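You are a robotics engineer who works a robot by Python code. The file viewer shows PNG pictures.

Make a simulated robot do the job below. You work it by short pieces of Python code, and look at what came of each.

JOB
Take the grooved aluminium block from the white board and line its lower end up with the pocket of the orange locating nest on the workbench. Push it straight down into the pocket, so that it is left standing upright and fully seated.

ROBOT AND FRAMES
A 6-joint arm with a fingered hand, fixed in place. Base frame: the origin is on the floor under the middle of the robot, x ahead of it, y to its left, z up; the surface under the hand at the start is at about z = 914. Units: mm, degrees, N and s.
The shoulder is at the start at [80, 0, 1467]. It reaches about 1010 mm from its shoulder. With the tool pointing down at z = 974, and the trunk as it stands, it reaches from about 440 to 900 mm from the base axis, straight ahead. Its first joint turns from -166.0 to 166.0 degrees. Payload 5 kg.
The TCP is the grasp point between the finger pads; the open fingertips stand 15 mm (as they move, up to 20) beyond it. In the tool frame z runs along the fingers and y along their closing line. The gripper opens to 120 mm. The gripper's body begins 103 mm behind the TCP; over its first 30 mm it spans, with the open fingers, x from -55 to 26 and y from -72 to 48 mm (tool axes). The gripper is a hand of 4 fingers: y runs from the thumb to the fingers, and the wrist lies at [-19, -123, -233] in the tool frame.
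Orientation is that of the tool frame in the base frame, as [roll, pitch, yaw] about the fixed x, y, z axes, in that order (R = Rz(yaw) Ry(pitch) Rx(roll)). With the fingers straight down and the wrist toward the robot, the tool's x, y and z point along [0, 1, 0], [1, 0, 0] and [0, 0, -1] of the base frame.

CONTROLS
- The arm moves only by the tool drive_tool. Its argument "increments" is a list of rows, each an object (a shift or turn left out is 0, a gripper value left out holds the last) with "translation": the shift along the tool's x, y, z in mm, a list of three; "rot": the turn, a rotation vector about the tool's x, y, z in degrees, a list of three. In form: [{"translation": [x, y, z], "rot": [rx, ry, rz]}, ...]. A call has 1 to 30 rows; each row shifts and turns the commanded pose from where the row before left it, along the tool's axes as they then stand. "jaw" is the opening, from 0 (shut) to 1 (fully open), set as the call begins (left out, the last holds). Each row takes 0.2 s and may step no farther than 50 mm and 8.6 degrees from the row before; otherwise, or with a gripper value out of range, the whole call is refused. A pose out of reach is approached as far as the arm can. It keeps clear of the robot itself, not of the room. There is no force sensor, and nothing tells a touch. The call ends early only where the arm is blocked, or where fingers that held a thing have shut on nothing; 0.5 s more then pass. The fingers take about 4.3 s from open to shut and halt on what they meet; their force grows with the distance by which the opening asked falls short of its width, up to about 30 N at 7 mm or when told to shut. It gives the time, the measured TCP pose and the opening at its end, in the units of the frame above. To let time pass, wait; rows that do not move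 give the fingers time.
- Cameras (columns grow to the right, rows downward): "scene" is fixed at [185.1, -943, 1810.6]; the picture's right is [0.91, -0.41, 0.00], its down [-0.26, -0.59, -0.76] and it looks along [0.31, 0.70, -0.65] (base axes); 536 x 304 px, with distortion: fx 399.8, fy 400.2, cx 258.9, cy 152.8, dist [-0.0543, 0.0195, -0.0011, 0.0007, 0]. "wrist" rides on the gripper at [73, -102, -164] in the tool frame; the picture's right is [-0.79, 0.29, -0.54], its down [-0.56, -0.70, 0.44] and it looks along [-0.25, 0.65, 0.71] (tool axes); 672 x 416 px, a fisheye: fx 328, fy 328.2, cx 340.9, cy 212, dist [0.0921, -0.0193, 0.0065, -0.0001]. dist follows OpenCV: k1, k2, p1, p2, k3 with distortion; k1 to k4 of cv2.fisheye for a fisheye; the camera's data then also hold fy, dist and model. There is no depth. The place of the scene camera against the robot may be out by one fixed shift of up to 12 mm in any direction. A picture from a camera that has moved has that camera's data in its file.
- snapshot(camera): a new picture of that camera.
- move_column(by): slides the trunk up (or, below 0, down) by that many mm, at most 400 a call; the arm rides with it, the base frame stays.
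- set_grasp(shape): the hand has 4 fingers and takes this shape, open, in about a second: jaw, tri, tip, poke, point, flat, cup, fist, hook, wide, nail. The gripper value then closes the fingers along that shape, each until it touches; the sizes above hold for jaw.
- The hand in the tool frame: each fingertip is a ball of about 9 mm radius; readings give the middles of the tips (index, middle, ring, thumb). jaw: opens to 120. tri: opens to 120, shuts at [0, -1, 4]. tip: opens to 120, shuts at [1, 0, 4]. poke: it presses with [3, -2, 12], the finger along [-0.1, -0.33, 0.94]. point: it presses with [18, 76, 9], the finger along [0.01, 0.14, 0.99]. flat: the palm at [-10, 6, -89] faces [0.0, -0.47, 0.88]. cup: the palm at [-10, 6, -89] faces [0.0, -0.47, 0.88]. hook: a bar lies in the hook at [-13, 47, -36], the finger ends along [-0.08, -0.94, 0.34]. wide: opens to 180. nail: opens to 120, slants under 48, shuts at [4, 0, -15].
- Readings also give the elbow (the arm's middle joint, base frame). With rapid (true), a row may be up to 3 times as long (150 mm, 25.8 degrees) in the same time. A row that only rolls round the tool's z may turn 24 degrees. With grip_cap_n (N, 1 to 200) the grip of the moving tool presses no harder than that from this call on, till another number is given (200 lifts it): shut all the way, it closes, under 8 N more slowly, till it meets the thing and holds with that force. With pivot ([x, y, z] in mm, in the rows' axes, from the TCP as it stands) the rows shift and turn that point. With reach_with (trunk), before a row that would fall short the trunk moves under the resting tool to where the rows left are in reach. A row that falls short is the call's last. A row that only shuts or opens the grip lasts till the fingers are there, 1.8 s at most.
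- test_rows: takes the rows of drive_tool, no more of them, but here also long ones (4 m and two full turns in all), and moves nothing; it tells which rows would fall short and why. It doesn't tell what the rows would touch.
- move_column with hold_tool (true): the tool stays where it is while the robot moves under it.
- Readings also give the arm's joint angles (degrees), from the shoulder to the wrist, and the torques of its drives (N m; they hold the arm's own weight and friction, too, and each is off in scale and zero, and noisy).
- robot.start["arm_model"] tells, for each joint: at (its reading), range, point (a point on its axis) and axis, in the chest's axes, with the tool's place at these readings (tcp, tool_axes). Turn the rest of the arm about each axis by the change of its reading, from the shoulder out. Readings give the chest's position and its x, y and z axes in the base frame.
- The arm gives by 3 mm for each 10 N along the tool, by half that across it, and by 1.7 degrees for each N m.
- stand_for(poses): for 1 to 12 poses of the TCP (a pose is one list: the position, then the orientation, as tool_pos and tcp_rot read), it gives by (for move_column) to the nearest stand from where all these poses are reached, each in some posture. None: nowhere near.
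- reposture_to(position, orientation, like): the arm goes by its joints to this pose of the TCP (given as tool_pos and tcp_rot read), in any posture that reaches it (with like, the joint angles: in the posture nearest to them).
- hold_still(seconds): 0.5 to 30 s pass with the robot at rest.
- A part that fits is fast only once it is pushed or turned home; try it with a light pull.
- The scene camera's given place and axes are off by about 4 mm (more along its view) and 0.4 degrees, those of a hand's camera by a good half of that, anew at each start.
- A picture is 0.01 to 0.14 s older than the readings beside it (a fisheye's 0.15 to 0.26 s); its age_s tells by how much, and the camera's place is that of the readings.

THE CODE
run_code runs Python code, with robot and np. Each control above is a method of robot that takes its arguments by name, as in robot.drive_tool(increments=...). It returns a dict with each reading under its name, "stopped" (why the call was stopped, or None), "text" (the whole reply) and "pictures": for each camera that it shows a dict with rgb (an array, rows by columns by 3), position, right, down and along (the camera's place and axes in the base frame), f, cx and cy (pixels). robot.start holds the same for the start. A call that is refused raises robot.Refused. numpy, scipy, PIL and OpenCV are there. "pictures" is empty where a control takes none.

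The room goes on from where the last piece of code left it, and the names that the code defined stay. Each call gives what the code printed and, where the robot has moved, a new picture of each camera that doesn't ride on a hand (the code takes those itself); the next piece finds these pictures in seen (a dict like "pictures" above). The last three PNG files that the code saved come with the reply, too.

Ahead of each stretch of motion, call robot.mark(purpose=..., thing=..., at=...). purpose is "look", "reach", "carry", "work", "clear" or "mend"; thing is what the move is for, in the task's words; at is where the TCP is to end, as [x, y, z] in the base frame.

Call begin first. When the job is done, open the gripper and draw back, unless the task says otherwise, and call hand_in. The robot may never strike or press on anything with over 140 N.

Request:
begin()

```text
The code runs in /workdir/runs/start0.
time_s: 0.0
tool_pos: [666.7, 259.9, 1164.3]
tcp_rot: [-180.0, 0.0, 90.0]
opening: 119.4
shape: jaw
fingertips: [[8.1, 68.2, 3.1], [-14.0, 68.3, 4.7], [-35.8, 69.4, 0.3], [-0.7, -69.0, 2.7]]
joint angles: [-27.4, 36.6, 0.0, 103.5, -16.7, -105.6, 18.0]
joint torques: [-1.56, 24.11, 0.48, 5.68, -0.38, 1.01, 0.15]
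elbow: [323.5, 124.1, 1163.7]
trunk travel left (down, up): [-746.0, 94.0]
chest position: [-0.5, 0.4, 1466.7]
chest axes: [[1.0, -0.0002, -0.0001], [0.0002, 1.0, -0.0001], [0.0001, 0.0001, 1.0]]
at 0 s; pictures: scene
```

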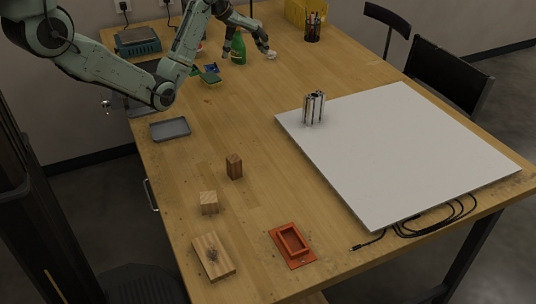

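```python
import numpy as np, cv2
from PIL import Image
print(robot.start.keys())
print(robot.start['text'])
print(robot.start['arm_model'])
s=robot.snapshot(camera='scene'); w=robot.snapshot(camera='wrist')
S=s['pictures']['scene']; W=w['pictures']['wrist']
print({k:v for k,v in S.items() if k!='rgb'})
print({k:v for k,v in W.items() if k!='rgb'})
Image.fromarray(S['rgb']).resize((1608,912),Image.BICUBIC).save('s.png')
Image.fromarray(W['rgb']).resize((1344,832),Image.BICUBIC).save('w.png')
```

```text
dict_keys(['stopped', 'text', 'time_s', 'tool_pos', 'tcp_rot', 'opening', 'shape', 'fingertips', 'joint angles', 'joint torques', 'elbow', 'trunk travel left (down, up)', 'chest position', 'chest axes', 'pictures', 'arm_model'])
time_s: 0.0
tool_pos: [666.7, 259.9, 1164.3]
tcp_rot: [-180.0, 0.0, 90.0]
opening: 119.4
shape: jaw
fingertips: [[8.1, 68.2, 3.1], [-14.0, 68.3, 4.7], [-35.8, 69.4, 0.3], [-0.7, -69.0, 2.7]]
joint angles: [-27.4, 36.6, 0.0, 103.5, -16.7, -105.6, 18.0]
joint torques: [-1.56, 24.11, 0.48, 5.68, -0.38, 1.01, 0.15]
elbow: [323.5, 124.1, 1163.7]
trunk travel left (down, up): [-746.0, 94.0]
chest position: [-0.5, 0.4, 1466.7]
chest axes: [[1.0, -0.0002, -0.0001], [0.0002, 1.0, -0.0001], [0.0001, 0.0001, 1.0]]
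{'at': [-27.44, 36.58, 0.0, 103.48, -16.71, -105.65, 17.96], 'range': [[-164.0, 164.0], [-66.0, 124.0], [0.0, 0.0], [2.0, 147.0], [-164.0, 164.0], [-115.0, 115.0], [-172.0, 172.0]], 'point': [[79.8, -0.1, 105.1], [79.9, -0.1, 0.1], [144.5, 33.4, -98.0], [322.8, 126.0, -303.7], [411.1, 171.9, -245.2], [542.8, 240.2, -68.0], [584.9, 240.3, -123.9]], 'axis': [[0.0001, 0.0001, -1.0], [0.4608, -0.8875, 0.0], [0.0, 0.0, 0.0], [0.4608, -0.8875, 0.0], [0.5697, 0.2958, 0.7668], [0.2457, -0.9516, 0.1845], [0.6016, 0.0005, -0.7988]], 'slides': [False, False, False, False, False, False, False], 'tcp': [665.6, 259.8, -301.0], 'tool_axes': [[0.0006, 1.0, 0.001], [1.0, -0.0006, -0.0003], [-0.0003, 0.001, -1.0]]}
{'position': array([ 185.1, -943. , 1810.6]), 'right': array([ 0.914 , -0.4058,  0.    ]), 'down': array([-0.2628, -0.5919, -0.762 ]), 'along': array([ 0.3092,  0.6964, -0.6476]), 'f': 399.8, 'cx': 258.9, 'cy': 152.8, 'fy': 400.2, 'dist': array([-0.0543,  0.0195, -0.0011,  0.0007,  0.    ]), 'model': 'radial', 'age_s': 0.034}
{'position': array([ 563.7,  333.9, 1328.3]), 'right': array([ 0.2889, -0.7897,  0.5413]), 'down': array([-0.7003, -0.5597, -0.4429]), 'along': array([ 0.6528, -0.2511, -0.7147]), 'f': 328.0, 'cx': 340.9, 'cy': 212.0, 'fy': 328.2, 'dist': array([ 0.0921, -0.0193,  0.0065, -0.0001]), 'model': 'fisheye', 'age_s': 0.196}
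at 0 s; pictures: s.png, w.png
```

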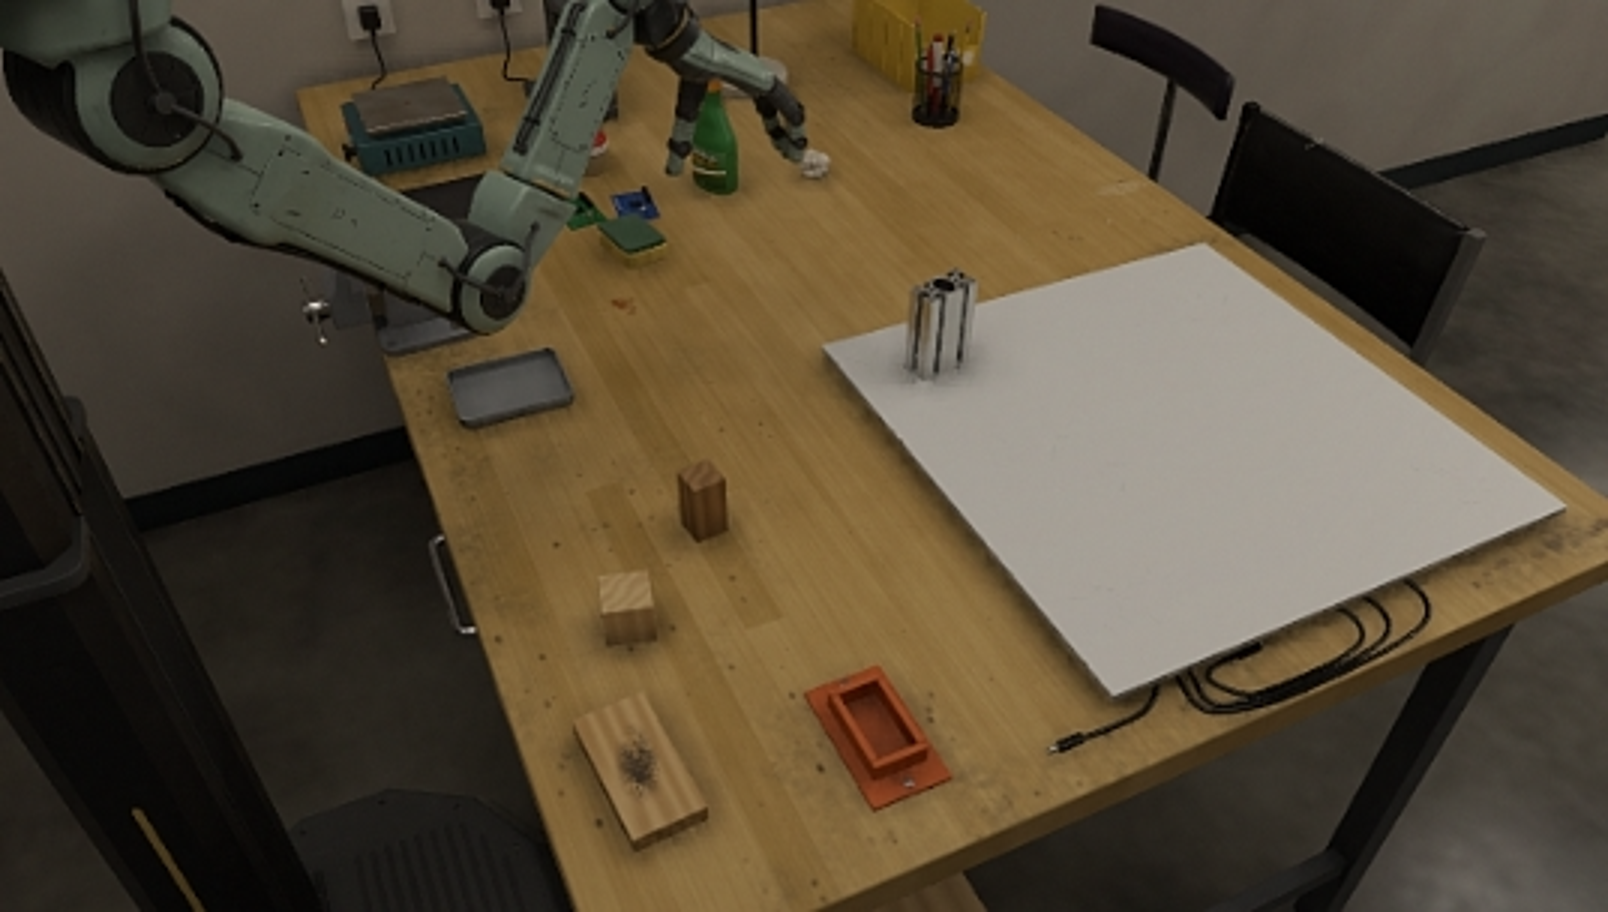

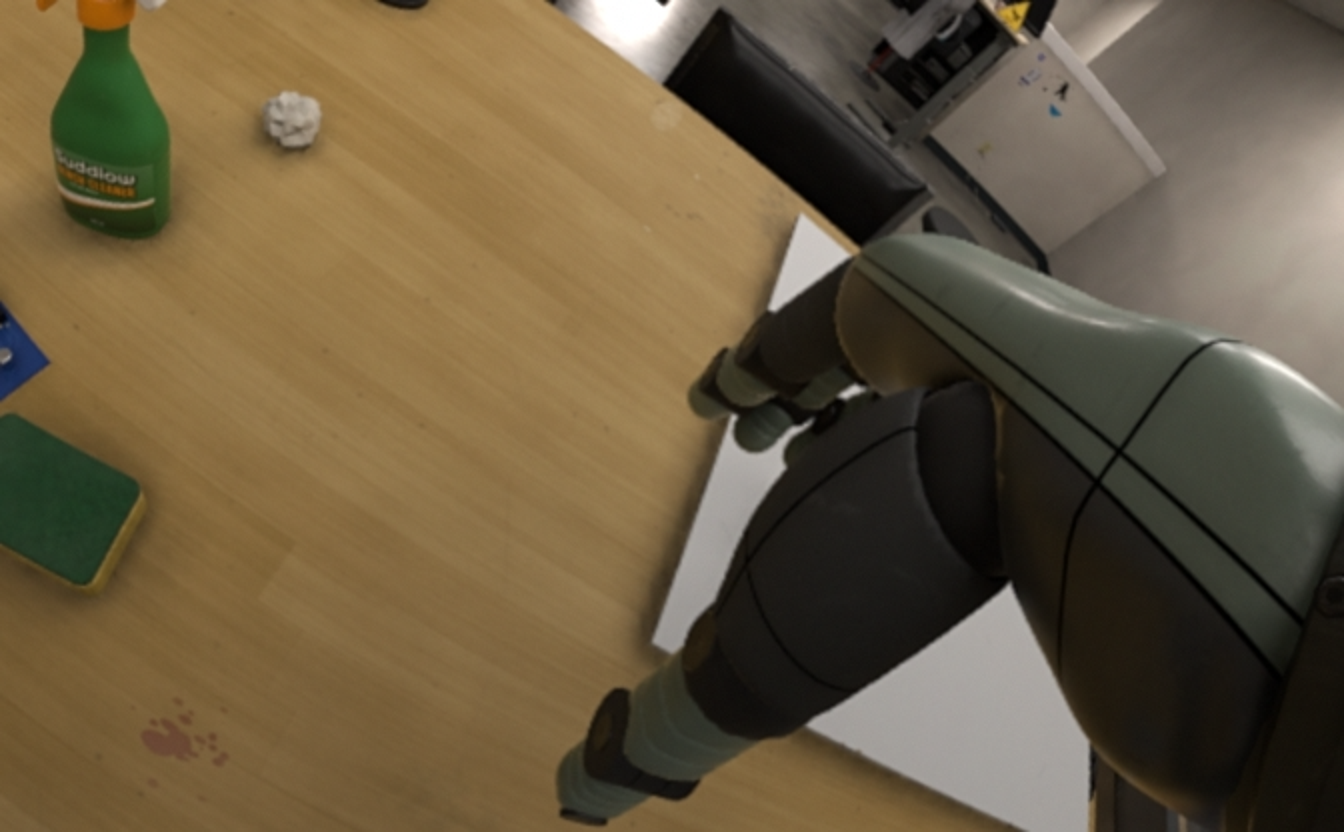

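```python
from scipy.spatial.transform import Rotation as Rot
def grab(cam,n=8):
    ims=[]
    for i in range(n):
        p=robot.snapshot(camera=cam)['pictures'][cam]; ims.append(p['rgb'].astype(float))
    p=dict(p); p['avg']=np.mean(ims,0); p['sd']=np.std(ims,0).mean()
    return p
def KD(p):
    return np.array([[p['f'],0,p['cx']],[0,p['fy'],p['cy']],[0,0,1.]]),np.array(p['dist'],float)
def RM(p):
    M=np.array([p['right'],p['down'],p['along']],float)
    u,s,vt=np.linalg.svd(M); return u@vt
def proj(p,P):
    P=np.atleast_2d(np.array(P,float)); K,D=KD(p)
    c=(P-p['position'])@RM(p).T
    if p['model']=='fisheye':
        o,_=cv2.fisheye.projectPoints(c.reshape(-1,1,3),np.zeros(3),np.zeros(3),K,D)
    else:
        o,_=cv2.projectPoints(c.reshape(-1,1,3),np.zeros(3),np.zeros(3),K,D)
    return o.reshape(-1,2)
def ray(p,uv):
    uv=np.array(uv,float).reshape(-1,1,2); K,D=KD(p)
    n=(cv2.fisheye.undistortPoints(uv,K,D) if p['model']=='fisheye' else cv2.undistortPoints(uv,K,D)).reshape(-1,2)
    d=np.c_[n,np.ones(len(n))]@RM(p)
    return d/np.linalg.norm(d,axis=1)[:,None]
def onz(p,uv,z):
    d=ray(p,uv); t=(z-p['position'][2])/d[:,2]
    return p['position']+d*t[:,None]
def crop(p,x0,y0,x1,y1,k,name,gain=1.0,lines=None,pts=None,gamma=1.0):
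    im=p.get('avg',p['rgb']).astype(float)[y0:y1,x0:x1]
    im=np.clip(255*(im/255*gain)**gamma,0,255).astype(np.uint8)
    im=cv2.resize(im,None,fx=k,fy=k,interpolation=cv2.INTER_CUBIC)
    f=lambda q:(int(round((q[0]-x0+.5)*k-.5)),int(round((q[1]-y0+.5)*k-.5)))
    for a,b in (lines or []): cv2.line(im,f(a),f(b),(0,255,255),1,cv2.LINE_AA)
    for q in (pts if pts is not None else []): cv2.circle(im,f(q),3,(0,255,0),1)
    Image.fromarray(im).save(name)
def unc(q,x0,y0,k):
    q=np.array(q,float); return (q+.5)/k-.5+[x0,y0]
S0=grab('scene',12); print(S0['sd'])
crop(S0,290,80,340,135,18,'a.png',1.3)
crop(S0,260,215,325,275,16,'b.png',1.4)
```

```text
0.7160017599384456
at 0 s; pictures: a.png, b.png
```

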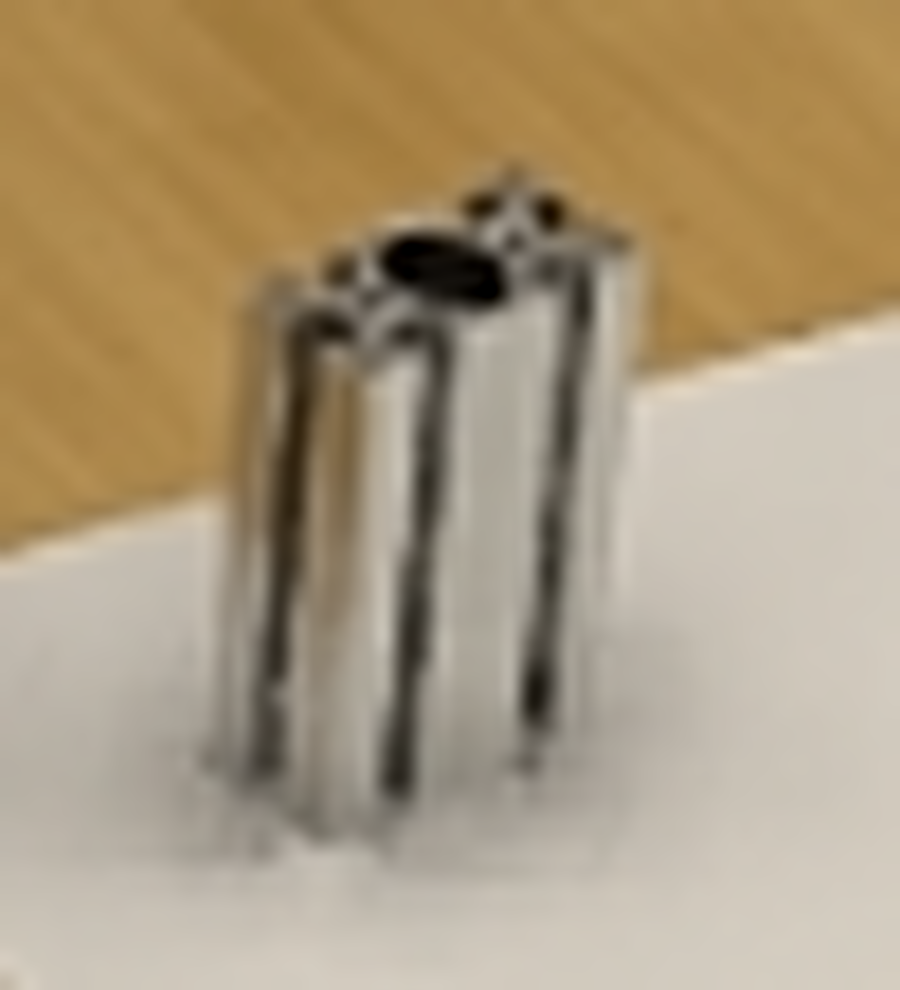

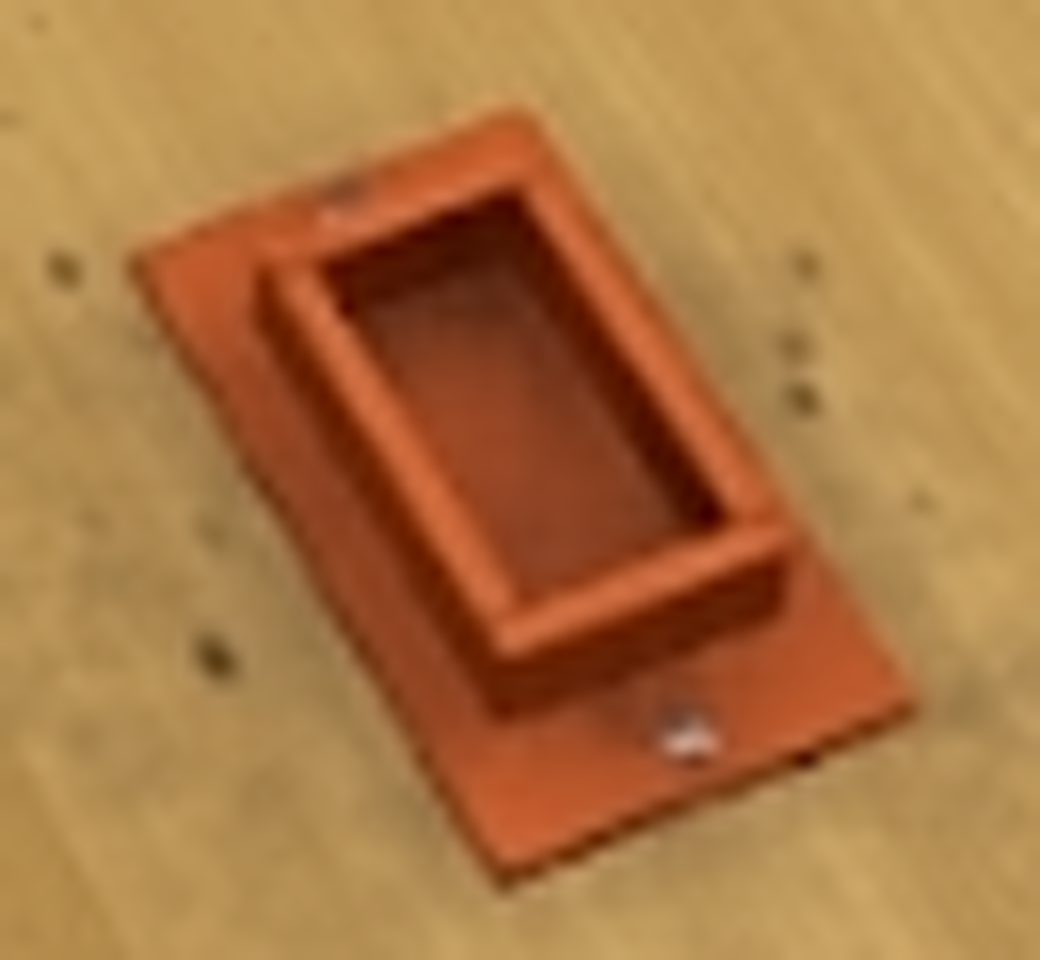

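```python
np.set_printoptions(precision=1,suppress=True)
base=unc([[130,260],[522,100],[922,700],[503,878]],260,215,16)
print('flange',onz(S0,base,917))
inner=unc([[318,270],[518,185],[728,518],[520,605]],260,215,16)
outer=unc([[268,262],[525,155],[790,540],[505,655]],260,215,16)
for z in (930,935):
    I=onz(S0,inner,z);print(z,I,np.linalg.norm(I-np.roll(I,1,0),axis=1),I.mean(0))
    print(onz(S0,outer,z))
print('wall foot',onz(S0,unc([[503,722],[782,610]],260,215,16),917))
top=unc([[255,285],[515,170],[640,240],[372,355]],290,80,18)
bot=unc([[210,765],[325,840],[590,745]],290,80,18)
for z in (920,925): print(onz(S0,bot,z))
for z in (1010,1020,1030):
    I=onz(S0,top,z);print(z,I,np.linalg.norm(I-np.roll(I,1,0),axis=1),I.mean(0))
print('board',onz(S0,np.array([[823,347],[1205,243],[1565,509],[1113,695]])/3,922))
print('wood',onz(S0,np.array([[703,530],[630,635],[640,770]])/3,914))
```

```text
flange [[ 496.9 -301.4  917. ]
 [ 576.7 -297.2  917. ]
 [ 577.8 -438.   917. ]
 [ 498.9 -440.   917. ]]
930 [[ 521.2 -325.9  930. ]
 [ 561.4 -323.4  930. ]
 [ 560.7 -400.7  930. ]
 [ 520.9 -402.   930. ]] [76.1 40.4 77.3 39.8] [ 541. -363.  930.]
[[ 514.  -320.8  930. ]
 [ 565.7 -317.9  930. ]
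 [ 568.  -408.8  930. ]
 [ 514.1 -409.8  930. ]]
935 [[ 519.2 -329.4  935. ]
 [ 559.3 -326.9  935. ]
 [ 558.6 -403.8  935. ]
 [ 519.  -405.1  935. ]] [75.7 40.1 76.9 39.6] [ 539.  -366.3  935. ]
[[ 512.1 -324.4  935. ]
 [ 563.5 -321.4  935. ]
 [ 565.8 -411.9  935. ]
 [ 512.2 -412.8  935. ]]
wall foot [[ 512.6 -413.5  917. ]
 [ 565.4 -412.8  917. ]]
[[829.5 113.9 920. ]
 [838.6  81.  920. ]
 [906.4  87.7 920. ]]
[[825.9 108.  925. ]
 [835.   75.3 925. ]
 [902.3  81.9 925. ]]
1010 [[ 853.8  151.9 1010. ]
 [ 926.3  169.5 1010. ]
 [ 936.1  134.8 1010. ]
 [ 862.8  118.9 1010. ]] [34.2 74.6 36.1 74.9] [ 894.7  143.8 1010. ]
1020 [[ 845.5  138.2 1020. ]
 [ 917.   155.6 1020. ]
 [ 926.7  121.3 1020. ]
 [ 854.4  105.6 1020. ]] [33.8 73.6 35.6 74. ] [ 885.9  130.2 1020. ]
1030 [[ 837.1  124.5 1030. ]
 [ 907.8  141.7 1030. ]
 [ 917.3  107.9 1030. ]
 [ 845.9   92.4 1030. ]] [33.4 72.7 35.2 73.1] [ 877.   116.6 1030. ]
board [[ 753.3  190.2  922. ]
 [1379.2  202.3  922. ]
 [1373.3 -422.5  922. ]
 [ 757.8 -426.3  922. ]]
wood [[ 492.1  -55.5  914. ]
 [ 371.9 -165.7  914. ]
 [ 329.  -319.6  914. ]]
at 0 s; pictures: none, as the robot has not moved
```

```python
def RR(rpy): return Rot.from_euler('xyz',rpy,degrees=True)
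def Rdown(a): return RR([180,0,90+a])   # a: heading of tool y in the base
def rows_from(poses,p0,R0):
    rows=[];p=np.array(p0,float);R=R0
    for q,Q in poses:
        rows.append({'translation':[float(v) for v in R.inv().apply(np.array(q)-p)],'rot':[float(v) for v in (R.inv()*Q).as_rotvec(degrees=True)]})
        p=np.array(q,float);R=Q
    return rows
def ease(t): return t*t*(3-2*t)
def line(p0,R0,p1,R1,n,e=ease):
    rv=(R0.inv()*R1).as_rotvec()
    return [(np.array(p0)+(np.array(p1)-np.array(p0))*e(i/n),R0*Rot.from_rotvec(rv*e(i/n))) for i in range(1,n+1)]
p0=np.array(robot.start['tool_pos']);R0=RR(robot.start['tcp_rot'])
way=[((856,100,1120),Rdown(13)),((868,103,1015),Rdown(13)),((868,103,1100),Rdown(13)),((700,-130,1120),Rdown(-38)),((540,-365,1080),Rdown(-90)),((540,-365,1005),Rdown(-90))]
print(robot.test_rows(increments=rows_from(way,p0,R0))['text'])
print(robot.stand_for(poses=[list(map(float,q))+[float(v) for v in Q.as_euler('xyz',degrees=True)] for q,Q in way])['text'])
AM=robot.start['arm_model']
def fk(q):
    T=np.eye(4);pts=[]
    for i in range(7):
        a=np.array(AM['axis'][i]);pt=np.array(AM['point'][i])
        pts.append(T[:3,:3]@pt+T[:3,3])
        if np.linalg.norm(a)<.5: continue
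        Ri=Rot.from_rotvec(a/np.linalg.norm(a)*np.radians(q[i]-AM['at'][i])).as_matrix()
        Ti=np.eye(4);Ti[:3,:3]=Ri;Ti[:3,3]=pt-Ri@pt;T=T@Ti
    c=np.array(robot.start['chest position'])
    return T[:3,:3]@np.array(AM['tcp'])+T[:3,3]+c,Rot.from_matrix(T[:3,:3]@np.array(AM['tool_axes']).T),np.array(pts)+c
from scipy.optimize import least_squares
def ik(p,R,q0):
    def f(x):
        a,B,_=fk(x);return np.r_[a-p,(B.inv()*R).as_rotvec()*300,x[2]]
    return least_squares(f,q0).x
q=np.array(AM['at'])
for p,R in way:
    q=ik(np.array(p),R,q);print(p,q,fk(q)[2][3])
```

```text
every row is in reach
fingertips at the last pose, as now bent (base frame): [[547.0, -433.0, 1002.0], [525.0, -434.0, 1001.0], [503.0, -434.0, 1006.0], [539.0, -296.0, 1004.0]]
by: 0.0
(856, 100, 1120) [ -4.6  50.9  -0.   64.8   5.1 -79.1  -7.7] [ 418.7   27.6 1240.3]
(868, 103, 1015) [ -4.8  49.3   0.   50.    5.6 -62.8  -9.1] [ 412.2   28.  1230.9]
(868, 103, 1100) [ -4.8  52.    0.   59.1   5.1 -74.5  -8. ] [ 422.8   28.9 1246.7]
(700, -130, 1120) [   7.8   31.9   -0.   102.8  -18.  -101.1   21.4] [ 324.9  -33.3 1141.5]
(540, -365, 1080) [  28.8   27.1   -0.   103.4  -33.6 -107.3   44.3] [ 271.9 -105.5 1121.9]
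(540, -365, 1005) [ 28.8  22.1   0.   97.5 -32.2 -98.2  50.4] [ 244.7  -90.6 1104. ]
at 0 s; pictures: scene
```

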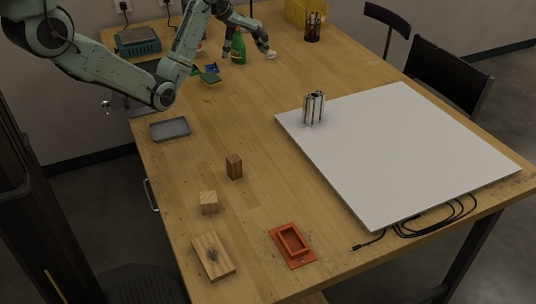

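```python
robot.mark(purpose='reach',thing='grooved aluminium block',at=[868,103,1015])
r=robot.set_grasp(shape='tri');print(r['text'])
CP=p0.copy();CR=R0
def run(poses,**kw):
    global CP,CR,last
    r=robot.drive_tool(increments=rows_from(poses,CP,CR),**kw)
    CP,CR=np.array(poses[-1][0],float),poses[-1][1];last=r
    print(r['stopped'],r['text']);return r
r=run(line(CP,CR,(860,101,1105),Rdown(13),12))
W1=grab('wrist');S1=grab('scene');T1=(np.array(r['tool_pos']),RR(r['tcp_rot']))
crop(W1,0,0,672,416,2,'w.png',1.2)
```

```text
time_s: 0.9
tool_pos: [666.5, 260.1, 1164.4]
tcp_rot: [-180.0, 0.0, 90.0]
opening: 118.4
shape: tri
fingertips: [[10.7, 67.9, 3.9], [-10.7, 68.5, 4.4], [-32.5, -8.2, -62.8], [0.1, -69.8, 2.2]]
joint angles: [-27.5, 36.6, 0.0, 103.5, -16.7, -105.7, 18.0]
joint torques: [-1.43, 24.33, 0.24, 5.55, -0.33, 1.01, 0.12]
elbow: [323.5, 124.1, 1163.7]
trunk travel left (down, up): [-746.0, 94.0]
chest position: [-0.5, 0.4, 1466.7]
chest axes: [[1.0, 0.0001, 0.0], [-0.0001, 1.0, -0.0001], [0.0, 0.0001, 1.0]]
None time_s: 3.7
tool_pos: [858.5, 100.0, 1106.3]
tcp_rot: [-179.9, 0.2, 102.8]
opening: 118.4
shape: tri
fingertips: [[10.7, 67.9, 3.9], [-10.7, 68.5, 4.4], [-33.5, -8.2, -65.2], [0.1, -69.8, 2.2]]
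joint angles: [-4.7, 50.5, 0.0, 63.2, 4.9, -77.0, -7.7]
joint torques: [-1.58, 29.58, 0.32, 8.01, 0.1, 1.07, 0.17]
elbow: [420.4, 30.0, 1237.0]
joints allow a turn about the tool's z of: [70.0, -40.0]
trunk travel left (down, up): [-746.0, 94.0]
chest position: [-0.4, 0.3, 1466.7]
chest axes: [[1.0, 0.0, -0.0001], [0.0, 1.0, 0.0], [0.0001, 0.0, 1.0]]
at 4 s; pictures: scene, w.png
```

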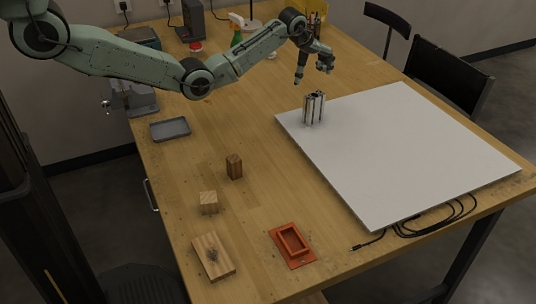

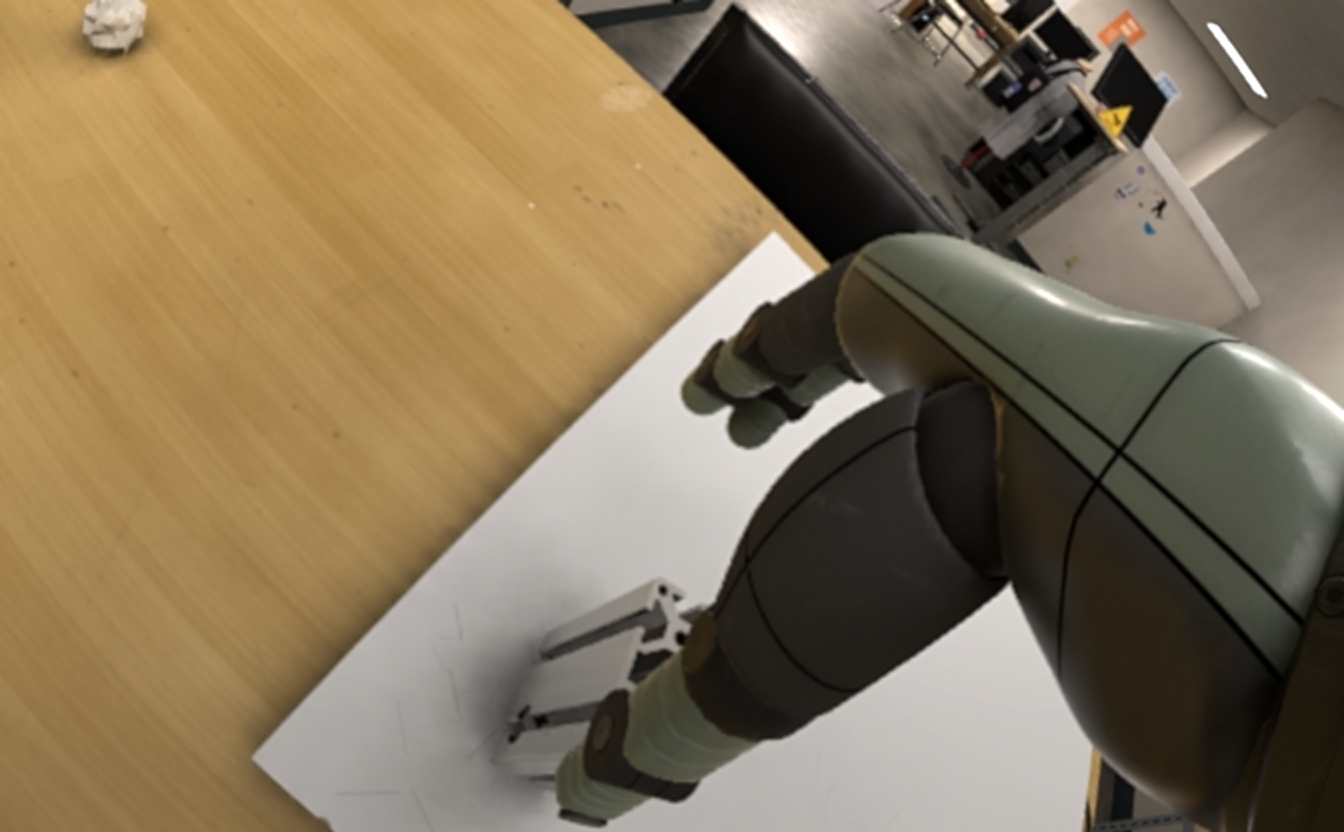

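```python
def box(c,a,L,Wd,z0,z1):
    u=np.array([np.cos(np.radians(a)),np.sin(np.radians(a))]);v=np.array([-u[1],u[0]])
    q=[np.array(c[:2])+i*u*L/2+j*v*Wd/2 for i,j in((-1,-1),(1,-1),(1,1),(-1,1))]
    return np.array([[*k,z0] for k in q]+[[*k,z1] for k in q])
E=[(0,1),(1,2),(2,3),(3,0),(4,5),(5,6),(6,7),(7,4),(0,4),(1,5),(2,6),(3,7)]
def bl(p,B):
    u=proj(p,B);return [(u[a],u[b]) for a,b in E]
B=box((868,103),13,72,36,922,1040)
tips=T1[0]+T1[1].apply(np.array(last['fingertips']))
crop(W1,230,270,380,416,7,'a.png',1.4)
crop(W1,200,160,420,416,4,'b.png',1.4,bl(W1,B),proj(W1,tips))
crop(S1,280,45,350,135,11,'c.png',1.4,bl(S1,B),proj(S1,tips))
print(W1['position'],W1['right'].tolist())
print(onz(W1,unc([[252,758],[775,232]],0,0,2),922))
W['avg']=W['rgb']
print(onz(W,unc([[652,641],[802,213]],0,0,2),922))
```

```text
[ 743.6  149.  1268.8] [0.4547, -0.7052, 0.544]
[[ 740.5  155.4  922. ]
 [1386.4  153.5  922. ]]
[[ 746.9  149.9  922. ]
 [1386.   147.2  922. ]]
at 4 s; pictures: a.png, b.png, c.png
```

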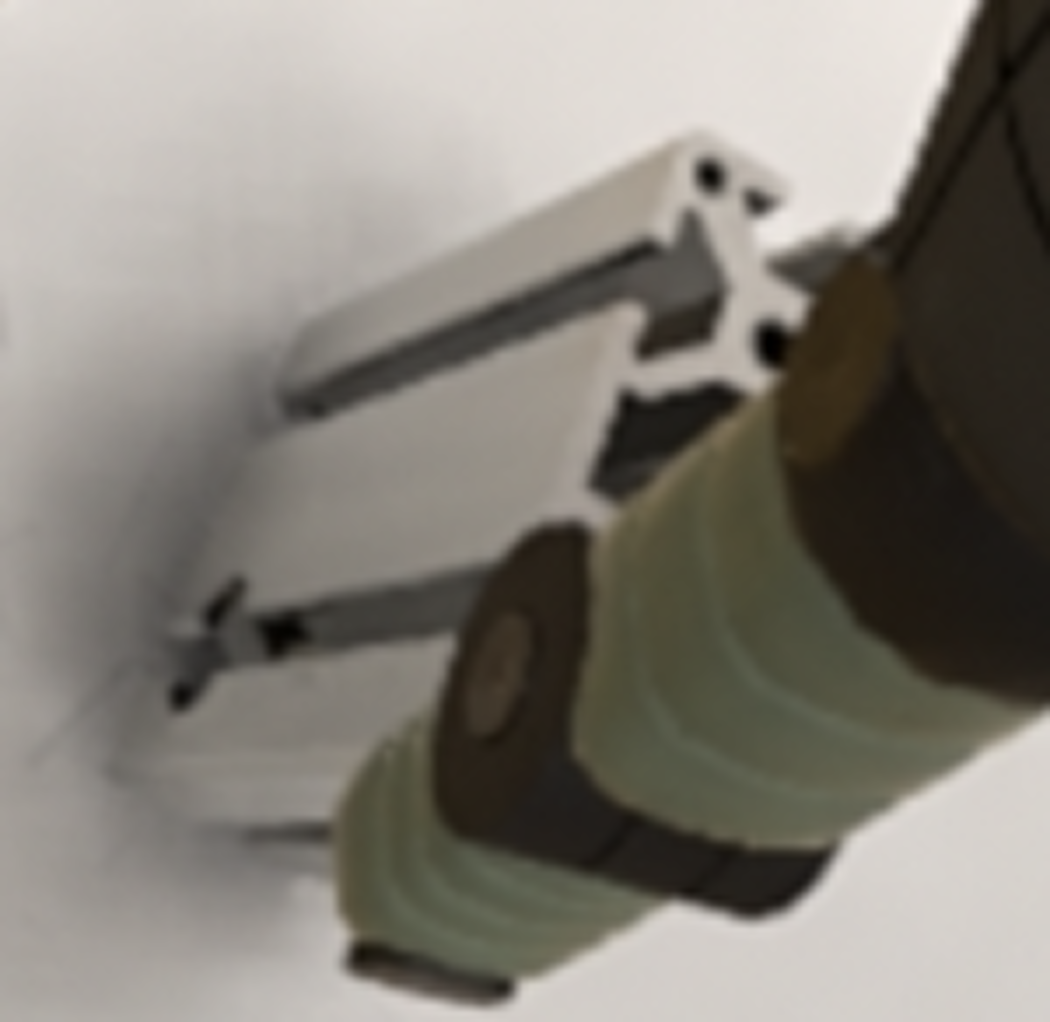

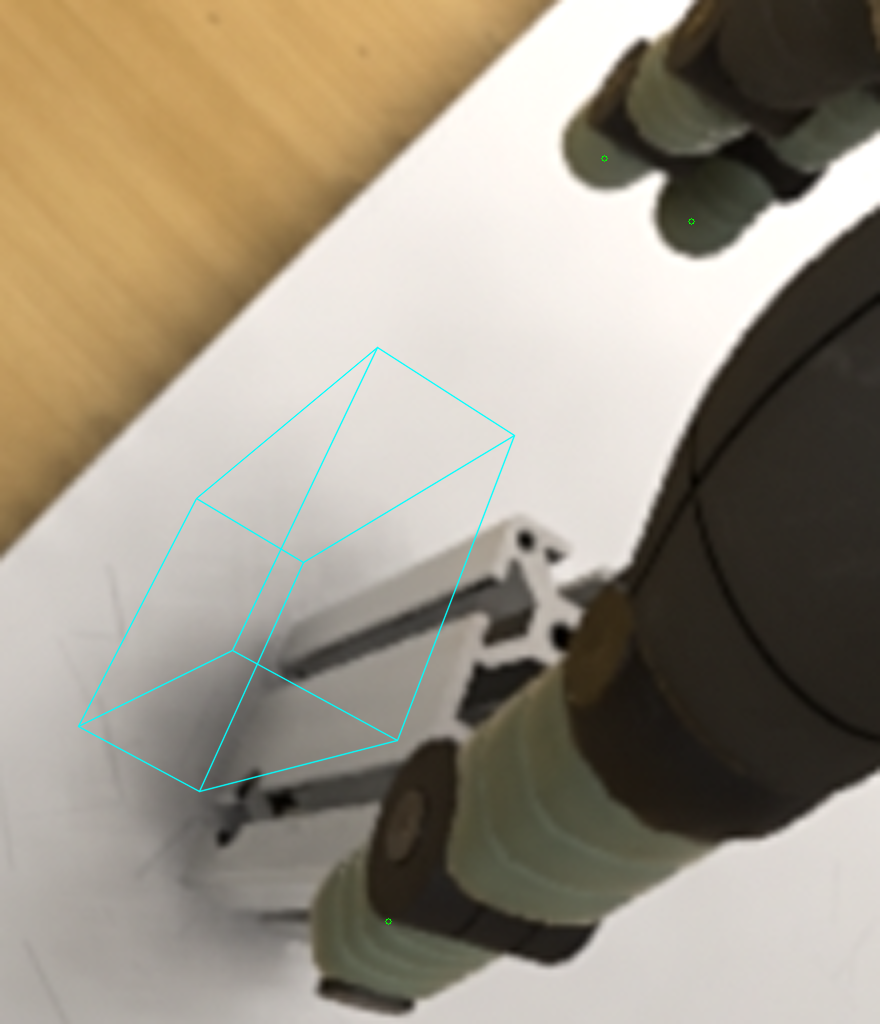

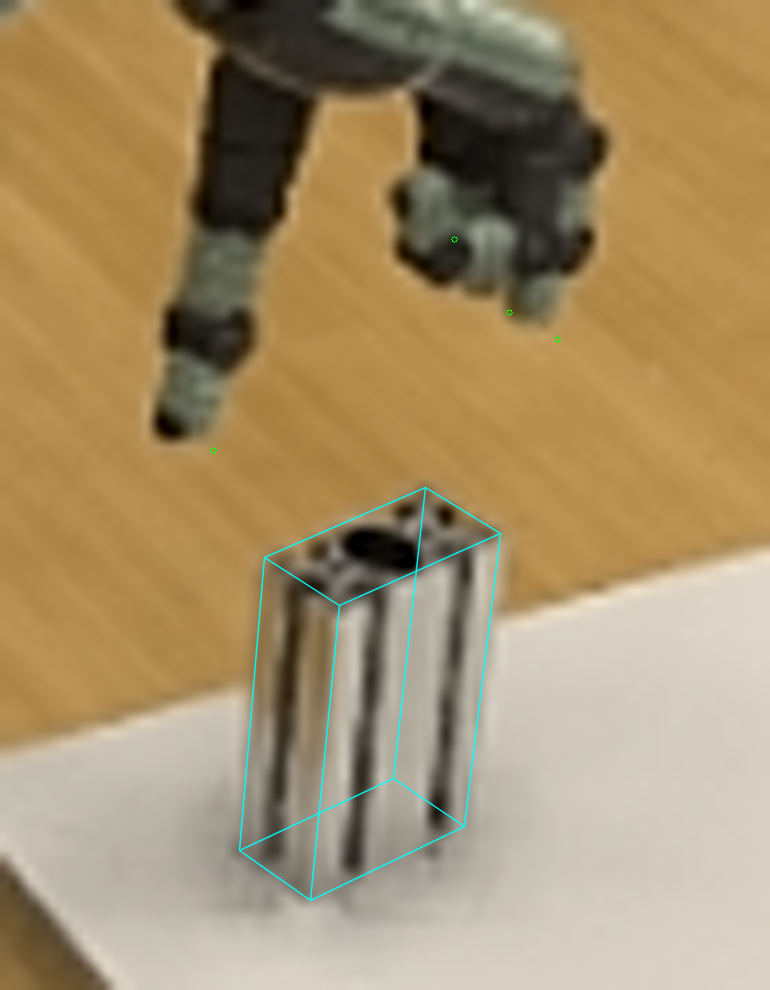

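```python
from scipy.ndimage import map_coordinates, gaussian_filter
def edgepts(p,a,b,ch=(0,0,1),hw=3,n=30,t0=.08,t1=.92,sign=0):
    im=p['avg']@np.array(ch,float);a=np.array(a,float);b=np.array(b,float)
    d=(b-a)/np.linalg.norm(b-a);nr=np.array([-d[1],d[0]]);out=[]
    s=np.arange(-hw,hw+.01,.1)
    from scipy.ndimage import spline_filter
    im=spline_filter(im,3)
    for t in np.linspace(t0,t1,n):
        c=a+(b-a)*t
        v=np.mean([map_coordinates(im,[c[1]+s*nr[1]+o*d[1],c[0]+s*nr[0]+o*d[0]],order=3,prefilter=False,mode='nearest') for o in(-.7,0,.7)],0)
        g=np.gradient(v);g=np.abs(g) if sign==0 else g*sign
        i=np.argmax(g);m=(np.abs(s-s[i])<1.2);wt=np.clip(g-.4*g[i],0,None)*m
        out.append(c+nr*(wt@s)/max(wt.sum(),1e-9))
    return np.array(out)
def plane(p,pts):
    d=ray(p,pts);return np.linalg.svd(d)[2][-1]
def corner(p,c,a,b,**k):
    n1=plane(p,edgepts(p,c,a,**k));n2=plane(p,edgepts(p,c,b,**k));d=np.cross(n1,n2);d*=np.sign(d@p['along'])
    return proj(p,p['position']+d*500)[0]
u2=lambda q:unc(q,0,0,2);u3=lambda q:unc(q,0,0,3)
obs={}
obs['A']={'W':corner(W,u2([652,641]),u2([690,520]),u2([672,654])),'W1':corner(W1,u2([252,758]),u2([400,606]),u2([315,812])),'S':corner(S0,u3([823,347]),u3([900,325]),u3([900,440]))}
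obs['B']={'W':corner(W,u2([802,213]),u2([772,295]),u2([845,250])),'W1':corner(W1,u2([775,232]),u2([690,312]),u2([812,270])),'S':corner(S0,u3([1205,243]),u3([1050,283]),u3([1300,313]))}
obs['ball']={'W':u2([292,120]),'W1':u2([114,24]),'S':u3([816,164])}
obs['stain']={'W':u2([172,738]),'S':u3([622,305])}
obs['lst']={'W':u2([664,116]),'W1':u2([624,98])}
obs['dot']={'W':u2([647,229]),'W1':u2([531,205])}
obs['top']={'W1':unc([690,122],230,270,7),'S':unc([515,170],290,80,18)}
obs['hole']={'W1':unc([775,345],230,270,7),'S':unc([512,238],290,80,18)}
print(obs['A'],obs['B'])
def tri(lst):
    A=np.zeros((3,3));b=np.zeros(3)
    for p,uv in lst:
        d=ray(p,uv)[0];M=np.eye(3)-np.outer(d,d);A+=M;b+=M@p['position']
    X=np.linalg.solve(A,b);return X,[proj(p,X)[0]-uv for p,uv in lst]
cams={'W':W,'W1':W1,'S':S0}
for k,o in obs.items():
    if 'W' in o and 'W1' in o: print(k,'ww',tri([(cams[c],o[c]) for c in('W','W1')]))
    print(k,tri([(cams[c],o[c]) for c in o]))
crop(S0,205,15,285,70,12,'a.png',1.6,None,proj(S0,p0+R0.apply(np.array(robot.start['fingertips']))))
crop(S1,280,45,350,95,14,'b.png',1.6,None,proj(S1,tips))
crop(S0,250,90,536,260,5,'c.png',1.3)
```

```text
{'W': array([325.2, 320.8]), 'W1': array([124.7, 378.3]), 'S': array([273.4, 114.7])} {'W': array([399.9, 105.6]), 'W1': array([386.5, 114.7]), 'S': array([401. ,  80.4])}
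A ww (array([740.1, 156.1, 934.7]), [array([-0., -0.]), array([0. , 0.1])])
A (array([736.7, 159.8, 948.2]), [array([ 2.1, -0.9]), array([-6.3, -0.1]), array([0.7, 0.6])])
B ww (array([1362.6,  155.7,  934.3]), [array([ 0.2, -0.3]), array([-0.2,  0.3])])
B (array([1330.8,  160.1,  953.1]), [array([ 1.8, -0.4]), array([-1.4, -1.9]), array([-0.2,  1.1])])
ball ww (array([954.3, 616.5, 928.6]), [array([-0.,  0.]), array([ 0., -0.])])
ball (array([942.7, 605.9, 944.1]), [array([ 1.3, -1. ]), array([-4.2, -3.3]), array([0.8, 1.4])])
stain (array([546.8, 384.7, 926.4]), [array([-0.8,  0.6]), array([0.3, 0. ])])
lst ww (array([1380.7,  375.7,  910.4]), [array([ 0.4, -0.7]), array([-0.5,  0.8])])
lst (array([1380.7,  375.7,  910.4]), [array([ 0.4, -0.7]), array([-0.5,  0.8])])
dot ww (array([1143.6,  308.9,  913.7]), [array([ 0.2, -0.4]), array([-0.3,  0.5])])
dot (array([1143.6,  308.9,  913.7]), [array([ 0.2, -0.4]), array([-0.3,  0.5])])
top (array([ 875.1,   91.8, 1066.2]), [array([-0.7,  0.6]), array([ 0.2, -0.1])])
hole (array([ 861.9,   70.3, 1066.1]), [array([-0.7,  0.6]), array([ 0.2, -0.1])])
at 4 s; pictures: a.png, b.png, c.png
```

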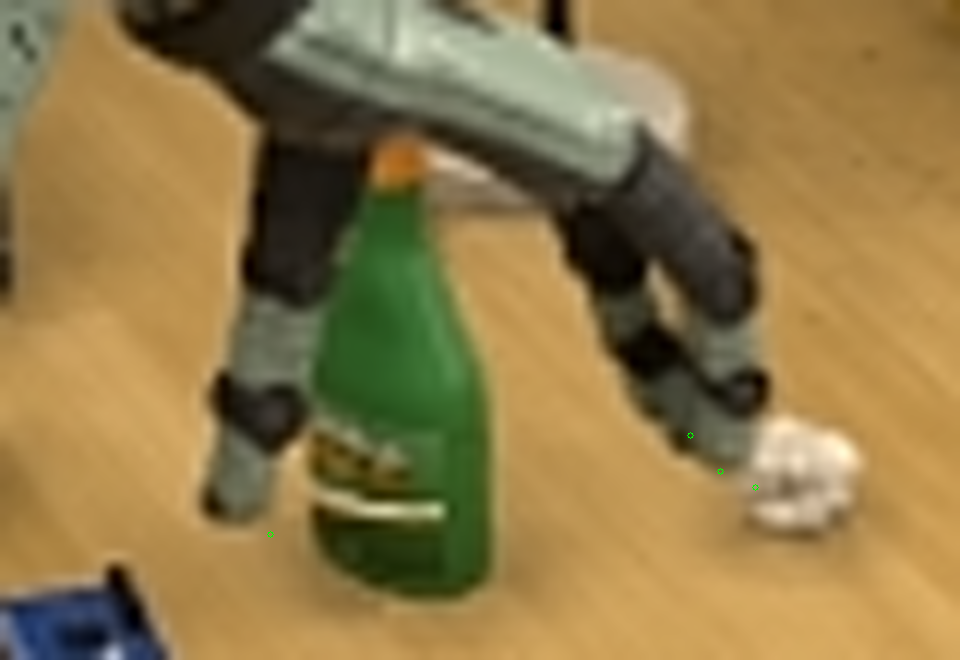

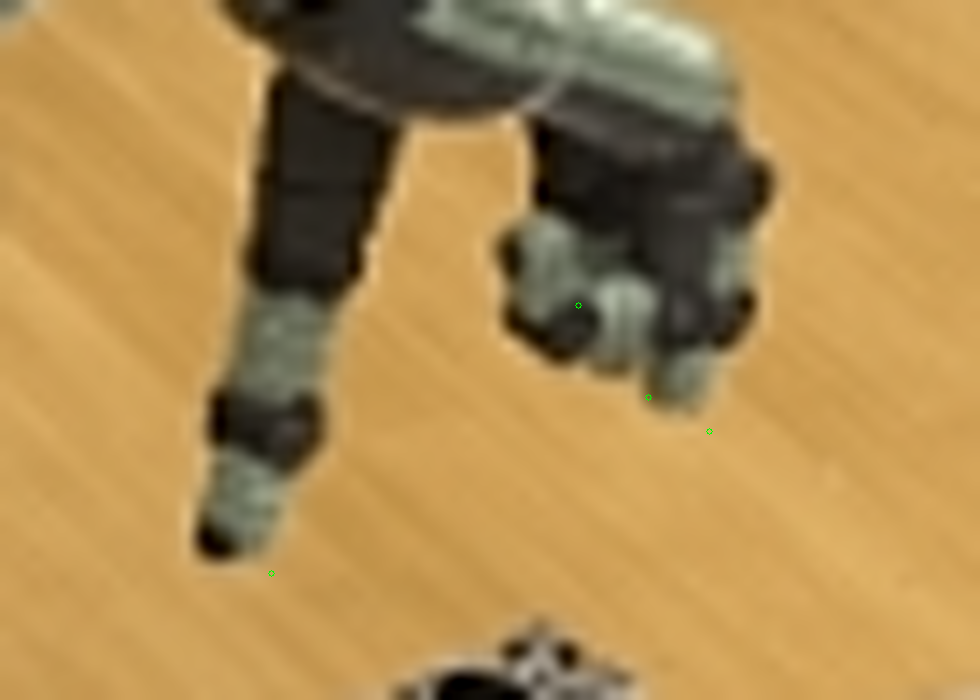

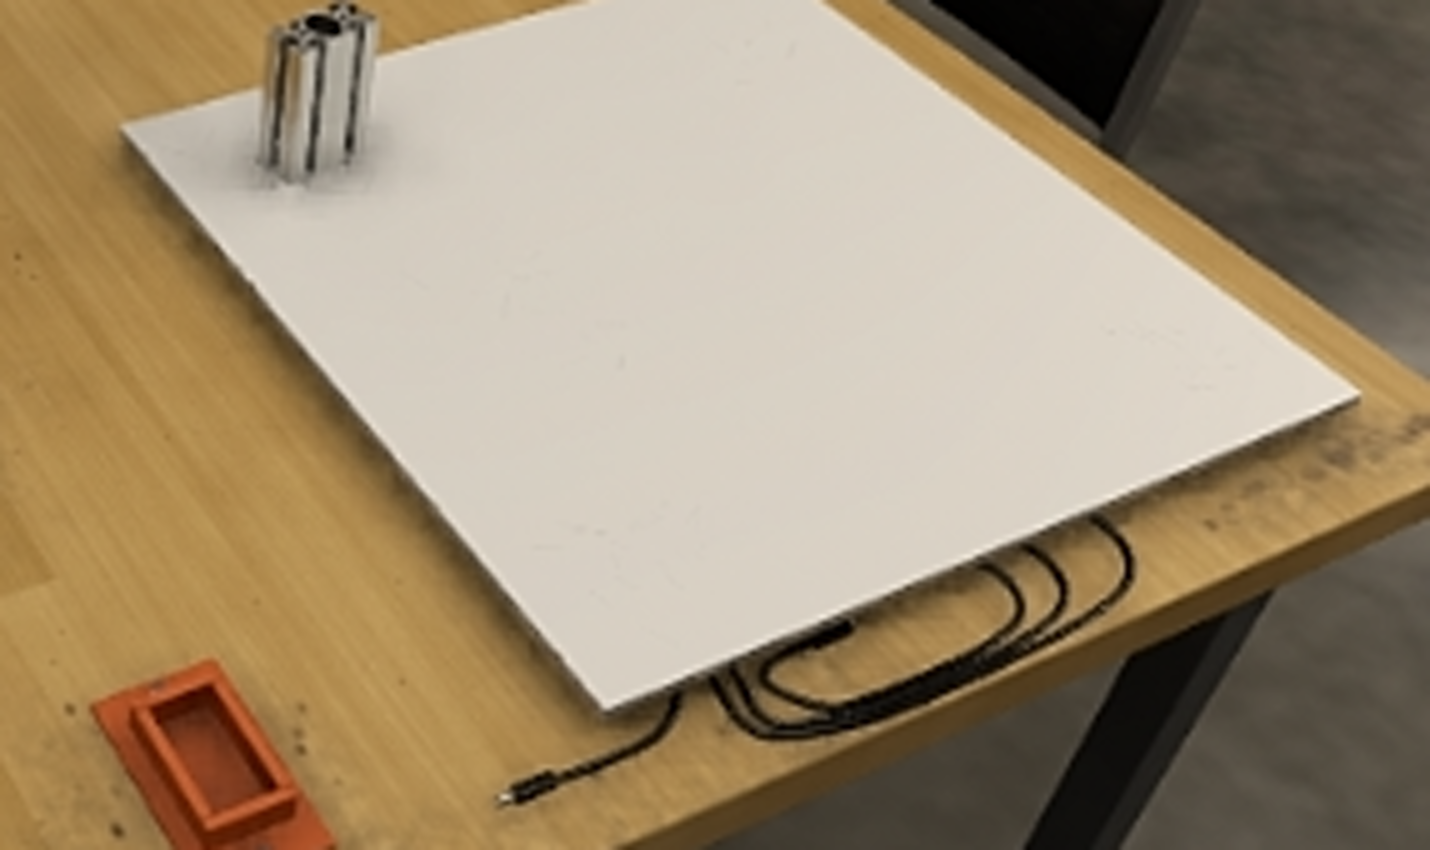

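```python
def adj(p,x):
    q=dict(p);M=RM(p);q['position']=p['position']+np.array(x[:3])@M
    M2=Rot.from_rotvec(x[3:6],degrees=True).as_matrix()@M
    q['right'],q['down'],q['along']=M2;return q
cC=corner(S0,u3([1565,509]),u3([1400,390]),u3([1400,577]),hw=2);cD=corner(S0,u3([1113,695]),u3([1000,560]),u3([1300,618]),hw=2)
print(cC,cD,u3([1565,509]),u3([1113,695]))
tips0=p0+R0.apply(np.array(robot.start['fingertips']))
tipobs=[(tips0[3],unc([238,490],205,15,12)),(tips[3],unc([238,522],280,45,14)),(tips[1],unc([676,378],280,45,14)),(tips[0],unc([615,342],280,45,14)),(tips[2],unc([548,248],280,45,14))]
wtip=[(tips[0],unc([604,147],200,160,4)),(tips[1],unc([697,214],200,160,4))]
def res(x):
    s=adj(S0,x[:6]);w0=adj(W,x[6:12]);w1=adj(W1,x[6:12]);c={'W':w0,'W1':w1,'S':s}
    bd=box(x[12:14],x[14],x[15],x[16],x[17],x[17]);r=[x[:3]/8,x[3:6]/.4,x[6:9]/2,x[9:12]/.2]
    for k,i in(('A',3),('B',2)):
        for n,uv in obs[k].items(): r.append((proj(c[n],bd[i])[0]-uv)/.4)
    r.append((proj(s,bd[[1,0]])-[cC,cD]).ravel()/.5)
    Bk=box(x[18:20],x[20],x[21],x[21]/2,x[17],x[22])
    r.append((proj(s,Bk[[7,6,5,4]])-top).ravel()/.6)
    r.append((proj(s,Bk[[3,0,1]])-bot).ravel()/1.)
    r.append((proj(w1,Bk[6])[0]-obs['top']['W1'])/.8)
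    r.append((proj(w1,Bk[[2,3]])-unc([[300,330],[115,770]],230,270,7)).ravel()/2)
    h=(Bk[5]+Bk[6])*3/8+(Bk[4]+Bk[7])/8
    for n,uv in obs['hole'].items(): r.append((proj(c[n],h)[0]-uv)/.5)
    r.append((proj(w1,Bk[6]*.75+Bk[7]*.25)[0]-unc([632,272],230,270,7))/1)
    r.append((proj(w1,Bk[6]*.5+Bk[7]*.5)[0]-unc([578,425],230,270,7))/[1,4])
    for P,uv in tipobs: r.append((proj(s,P)[0]-uv)/.6)
    for P,uv in wtip: r.append((proj(w1,P)[0]-uv)/1.)
    for n,uv in obs['ball'].items(): r.append((proj(c[n],x[23:26])[0]-uv)/1)
    for n,uv in obs['stain'].items(): r.append((proj(c[n],[*x[26:28],914])[0]-uv)/1.5)
    for n,uv in obs['dot'].items(): r.append((proj(c[n],[*x[28:30],914])[0]-uv)/.7)
    return np.concatenate(r)
x0=np.r_[np.zeros(12),1050,-150,0,620,620,934,855,70,13,72,1055,954,616,928,550,390,1143,309]
f=least_squares(res,x0);X=f.x
np.set_printoptions(precision=2,suppress=True,linewidth=150)
print(X);print(np.sqrt(np.diag(np.linalg.inv(f.jac.T@f.jac))));print(f.fun)
B=box(X[18:20],X[20],X[21],X[21]/2,X[17],X[22])
crop(W1,230,270,380,416,7,'a.png',1.4,bl(adj(W1,X[6:12]),B))
sa=adj(S0,X[:6])
print(onz(sa,base,917));I=onz(sa,inner,933);print(I,I.mean(0),np.linalg.norm(I-np.roll(I,1,0),axis=1))
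```

```text
[522.5 168.3] [370.5 231.7] [521.3 169.3] [370.7 231.3]
[  -6.95    6.42  -12.15    0.36   -0.52   -0.25   -0.36    1.26    1.14    0.02    0.05    0.09 1048.92 -148.94    0.1   617.41  609.52  934.23
  852.14   60.32   13.4    73.63 1051.43  953.98  616.56  925.89  546.94  384.58 1140.63  308.02]
[4.32 4.06 4.96 0.15 0.17 0.13 0.75 0.69 1.34 0.12 0.13 0.16 1.74 1.44 0.13 2.21 2.54 1.23 1.01 0.79 0.95 1.19 1.2  2.88 3.6  3.52 1.95 1.93 1.92
 1.37]
[-0.87  0.8  -1.52  0.9  -1.31 -0.63 -0.18  0.63  0.57  0.09  0.24  0.43  1.28 -0.41 -0.53 -0.12 -0.71  0.16  0.72 -0.21 -1.82  0.55  1.47  0.38
  0.26 -0.34 -0.22  0.17 -0.96 -0.01  0.04 -0.63  0.61  0.17  0.27  1.15 -0.42  0.28  0.02  0.86 -0.3  -1.13 -0.05  1.09 -0.07 -0.33 -0.88  0.07
 -0.78 -0.32  0.22 -0.61  0.98 -0.54  0.9  -0.25  1.35  0.1   0.13 -0.47 -0.56 -0.16 -0.46  0.11 -0.66  0.27  0.81  0.98 -0.74  0.05  0.04 -0.03
  0.2  -0.01 -0.75  0.12  0.23 -0.07 -0.87 -0.65  0.94 -0.66 -0.64  0.25]
[[ 490.66 -320.95  917.  ]
 [ 570.32 -317.55  917.  ]
 [ 570.52 -457.62  917.  ]
 [ 491.65 -458.8   917.  ]]
[[ 513.54 -347.56  933.  ]
 [ 553.64 -345.42  933.  ]
 [ 552.38 -422.06  933.  ]
 [ 512.75 -422.97  933.  ]] [ 533.08 -384.5   933.  ] [75.42 40.16 76.65 39.64]
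at 4 s; pictures: a.png
```

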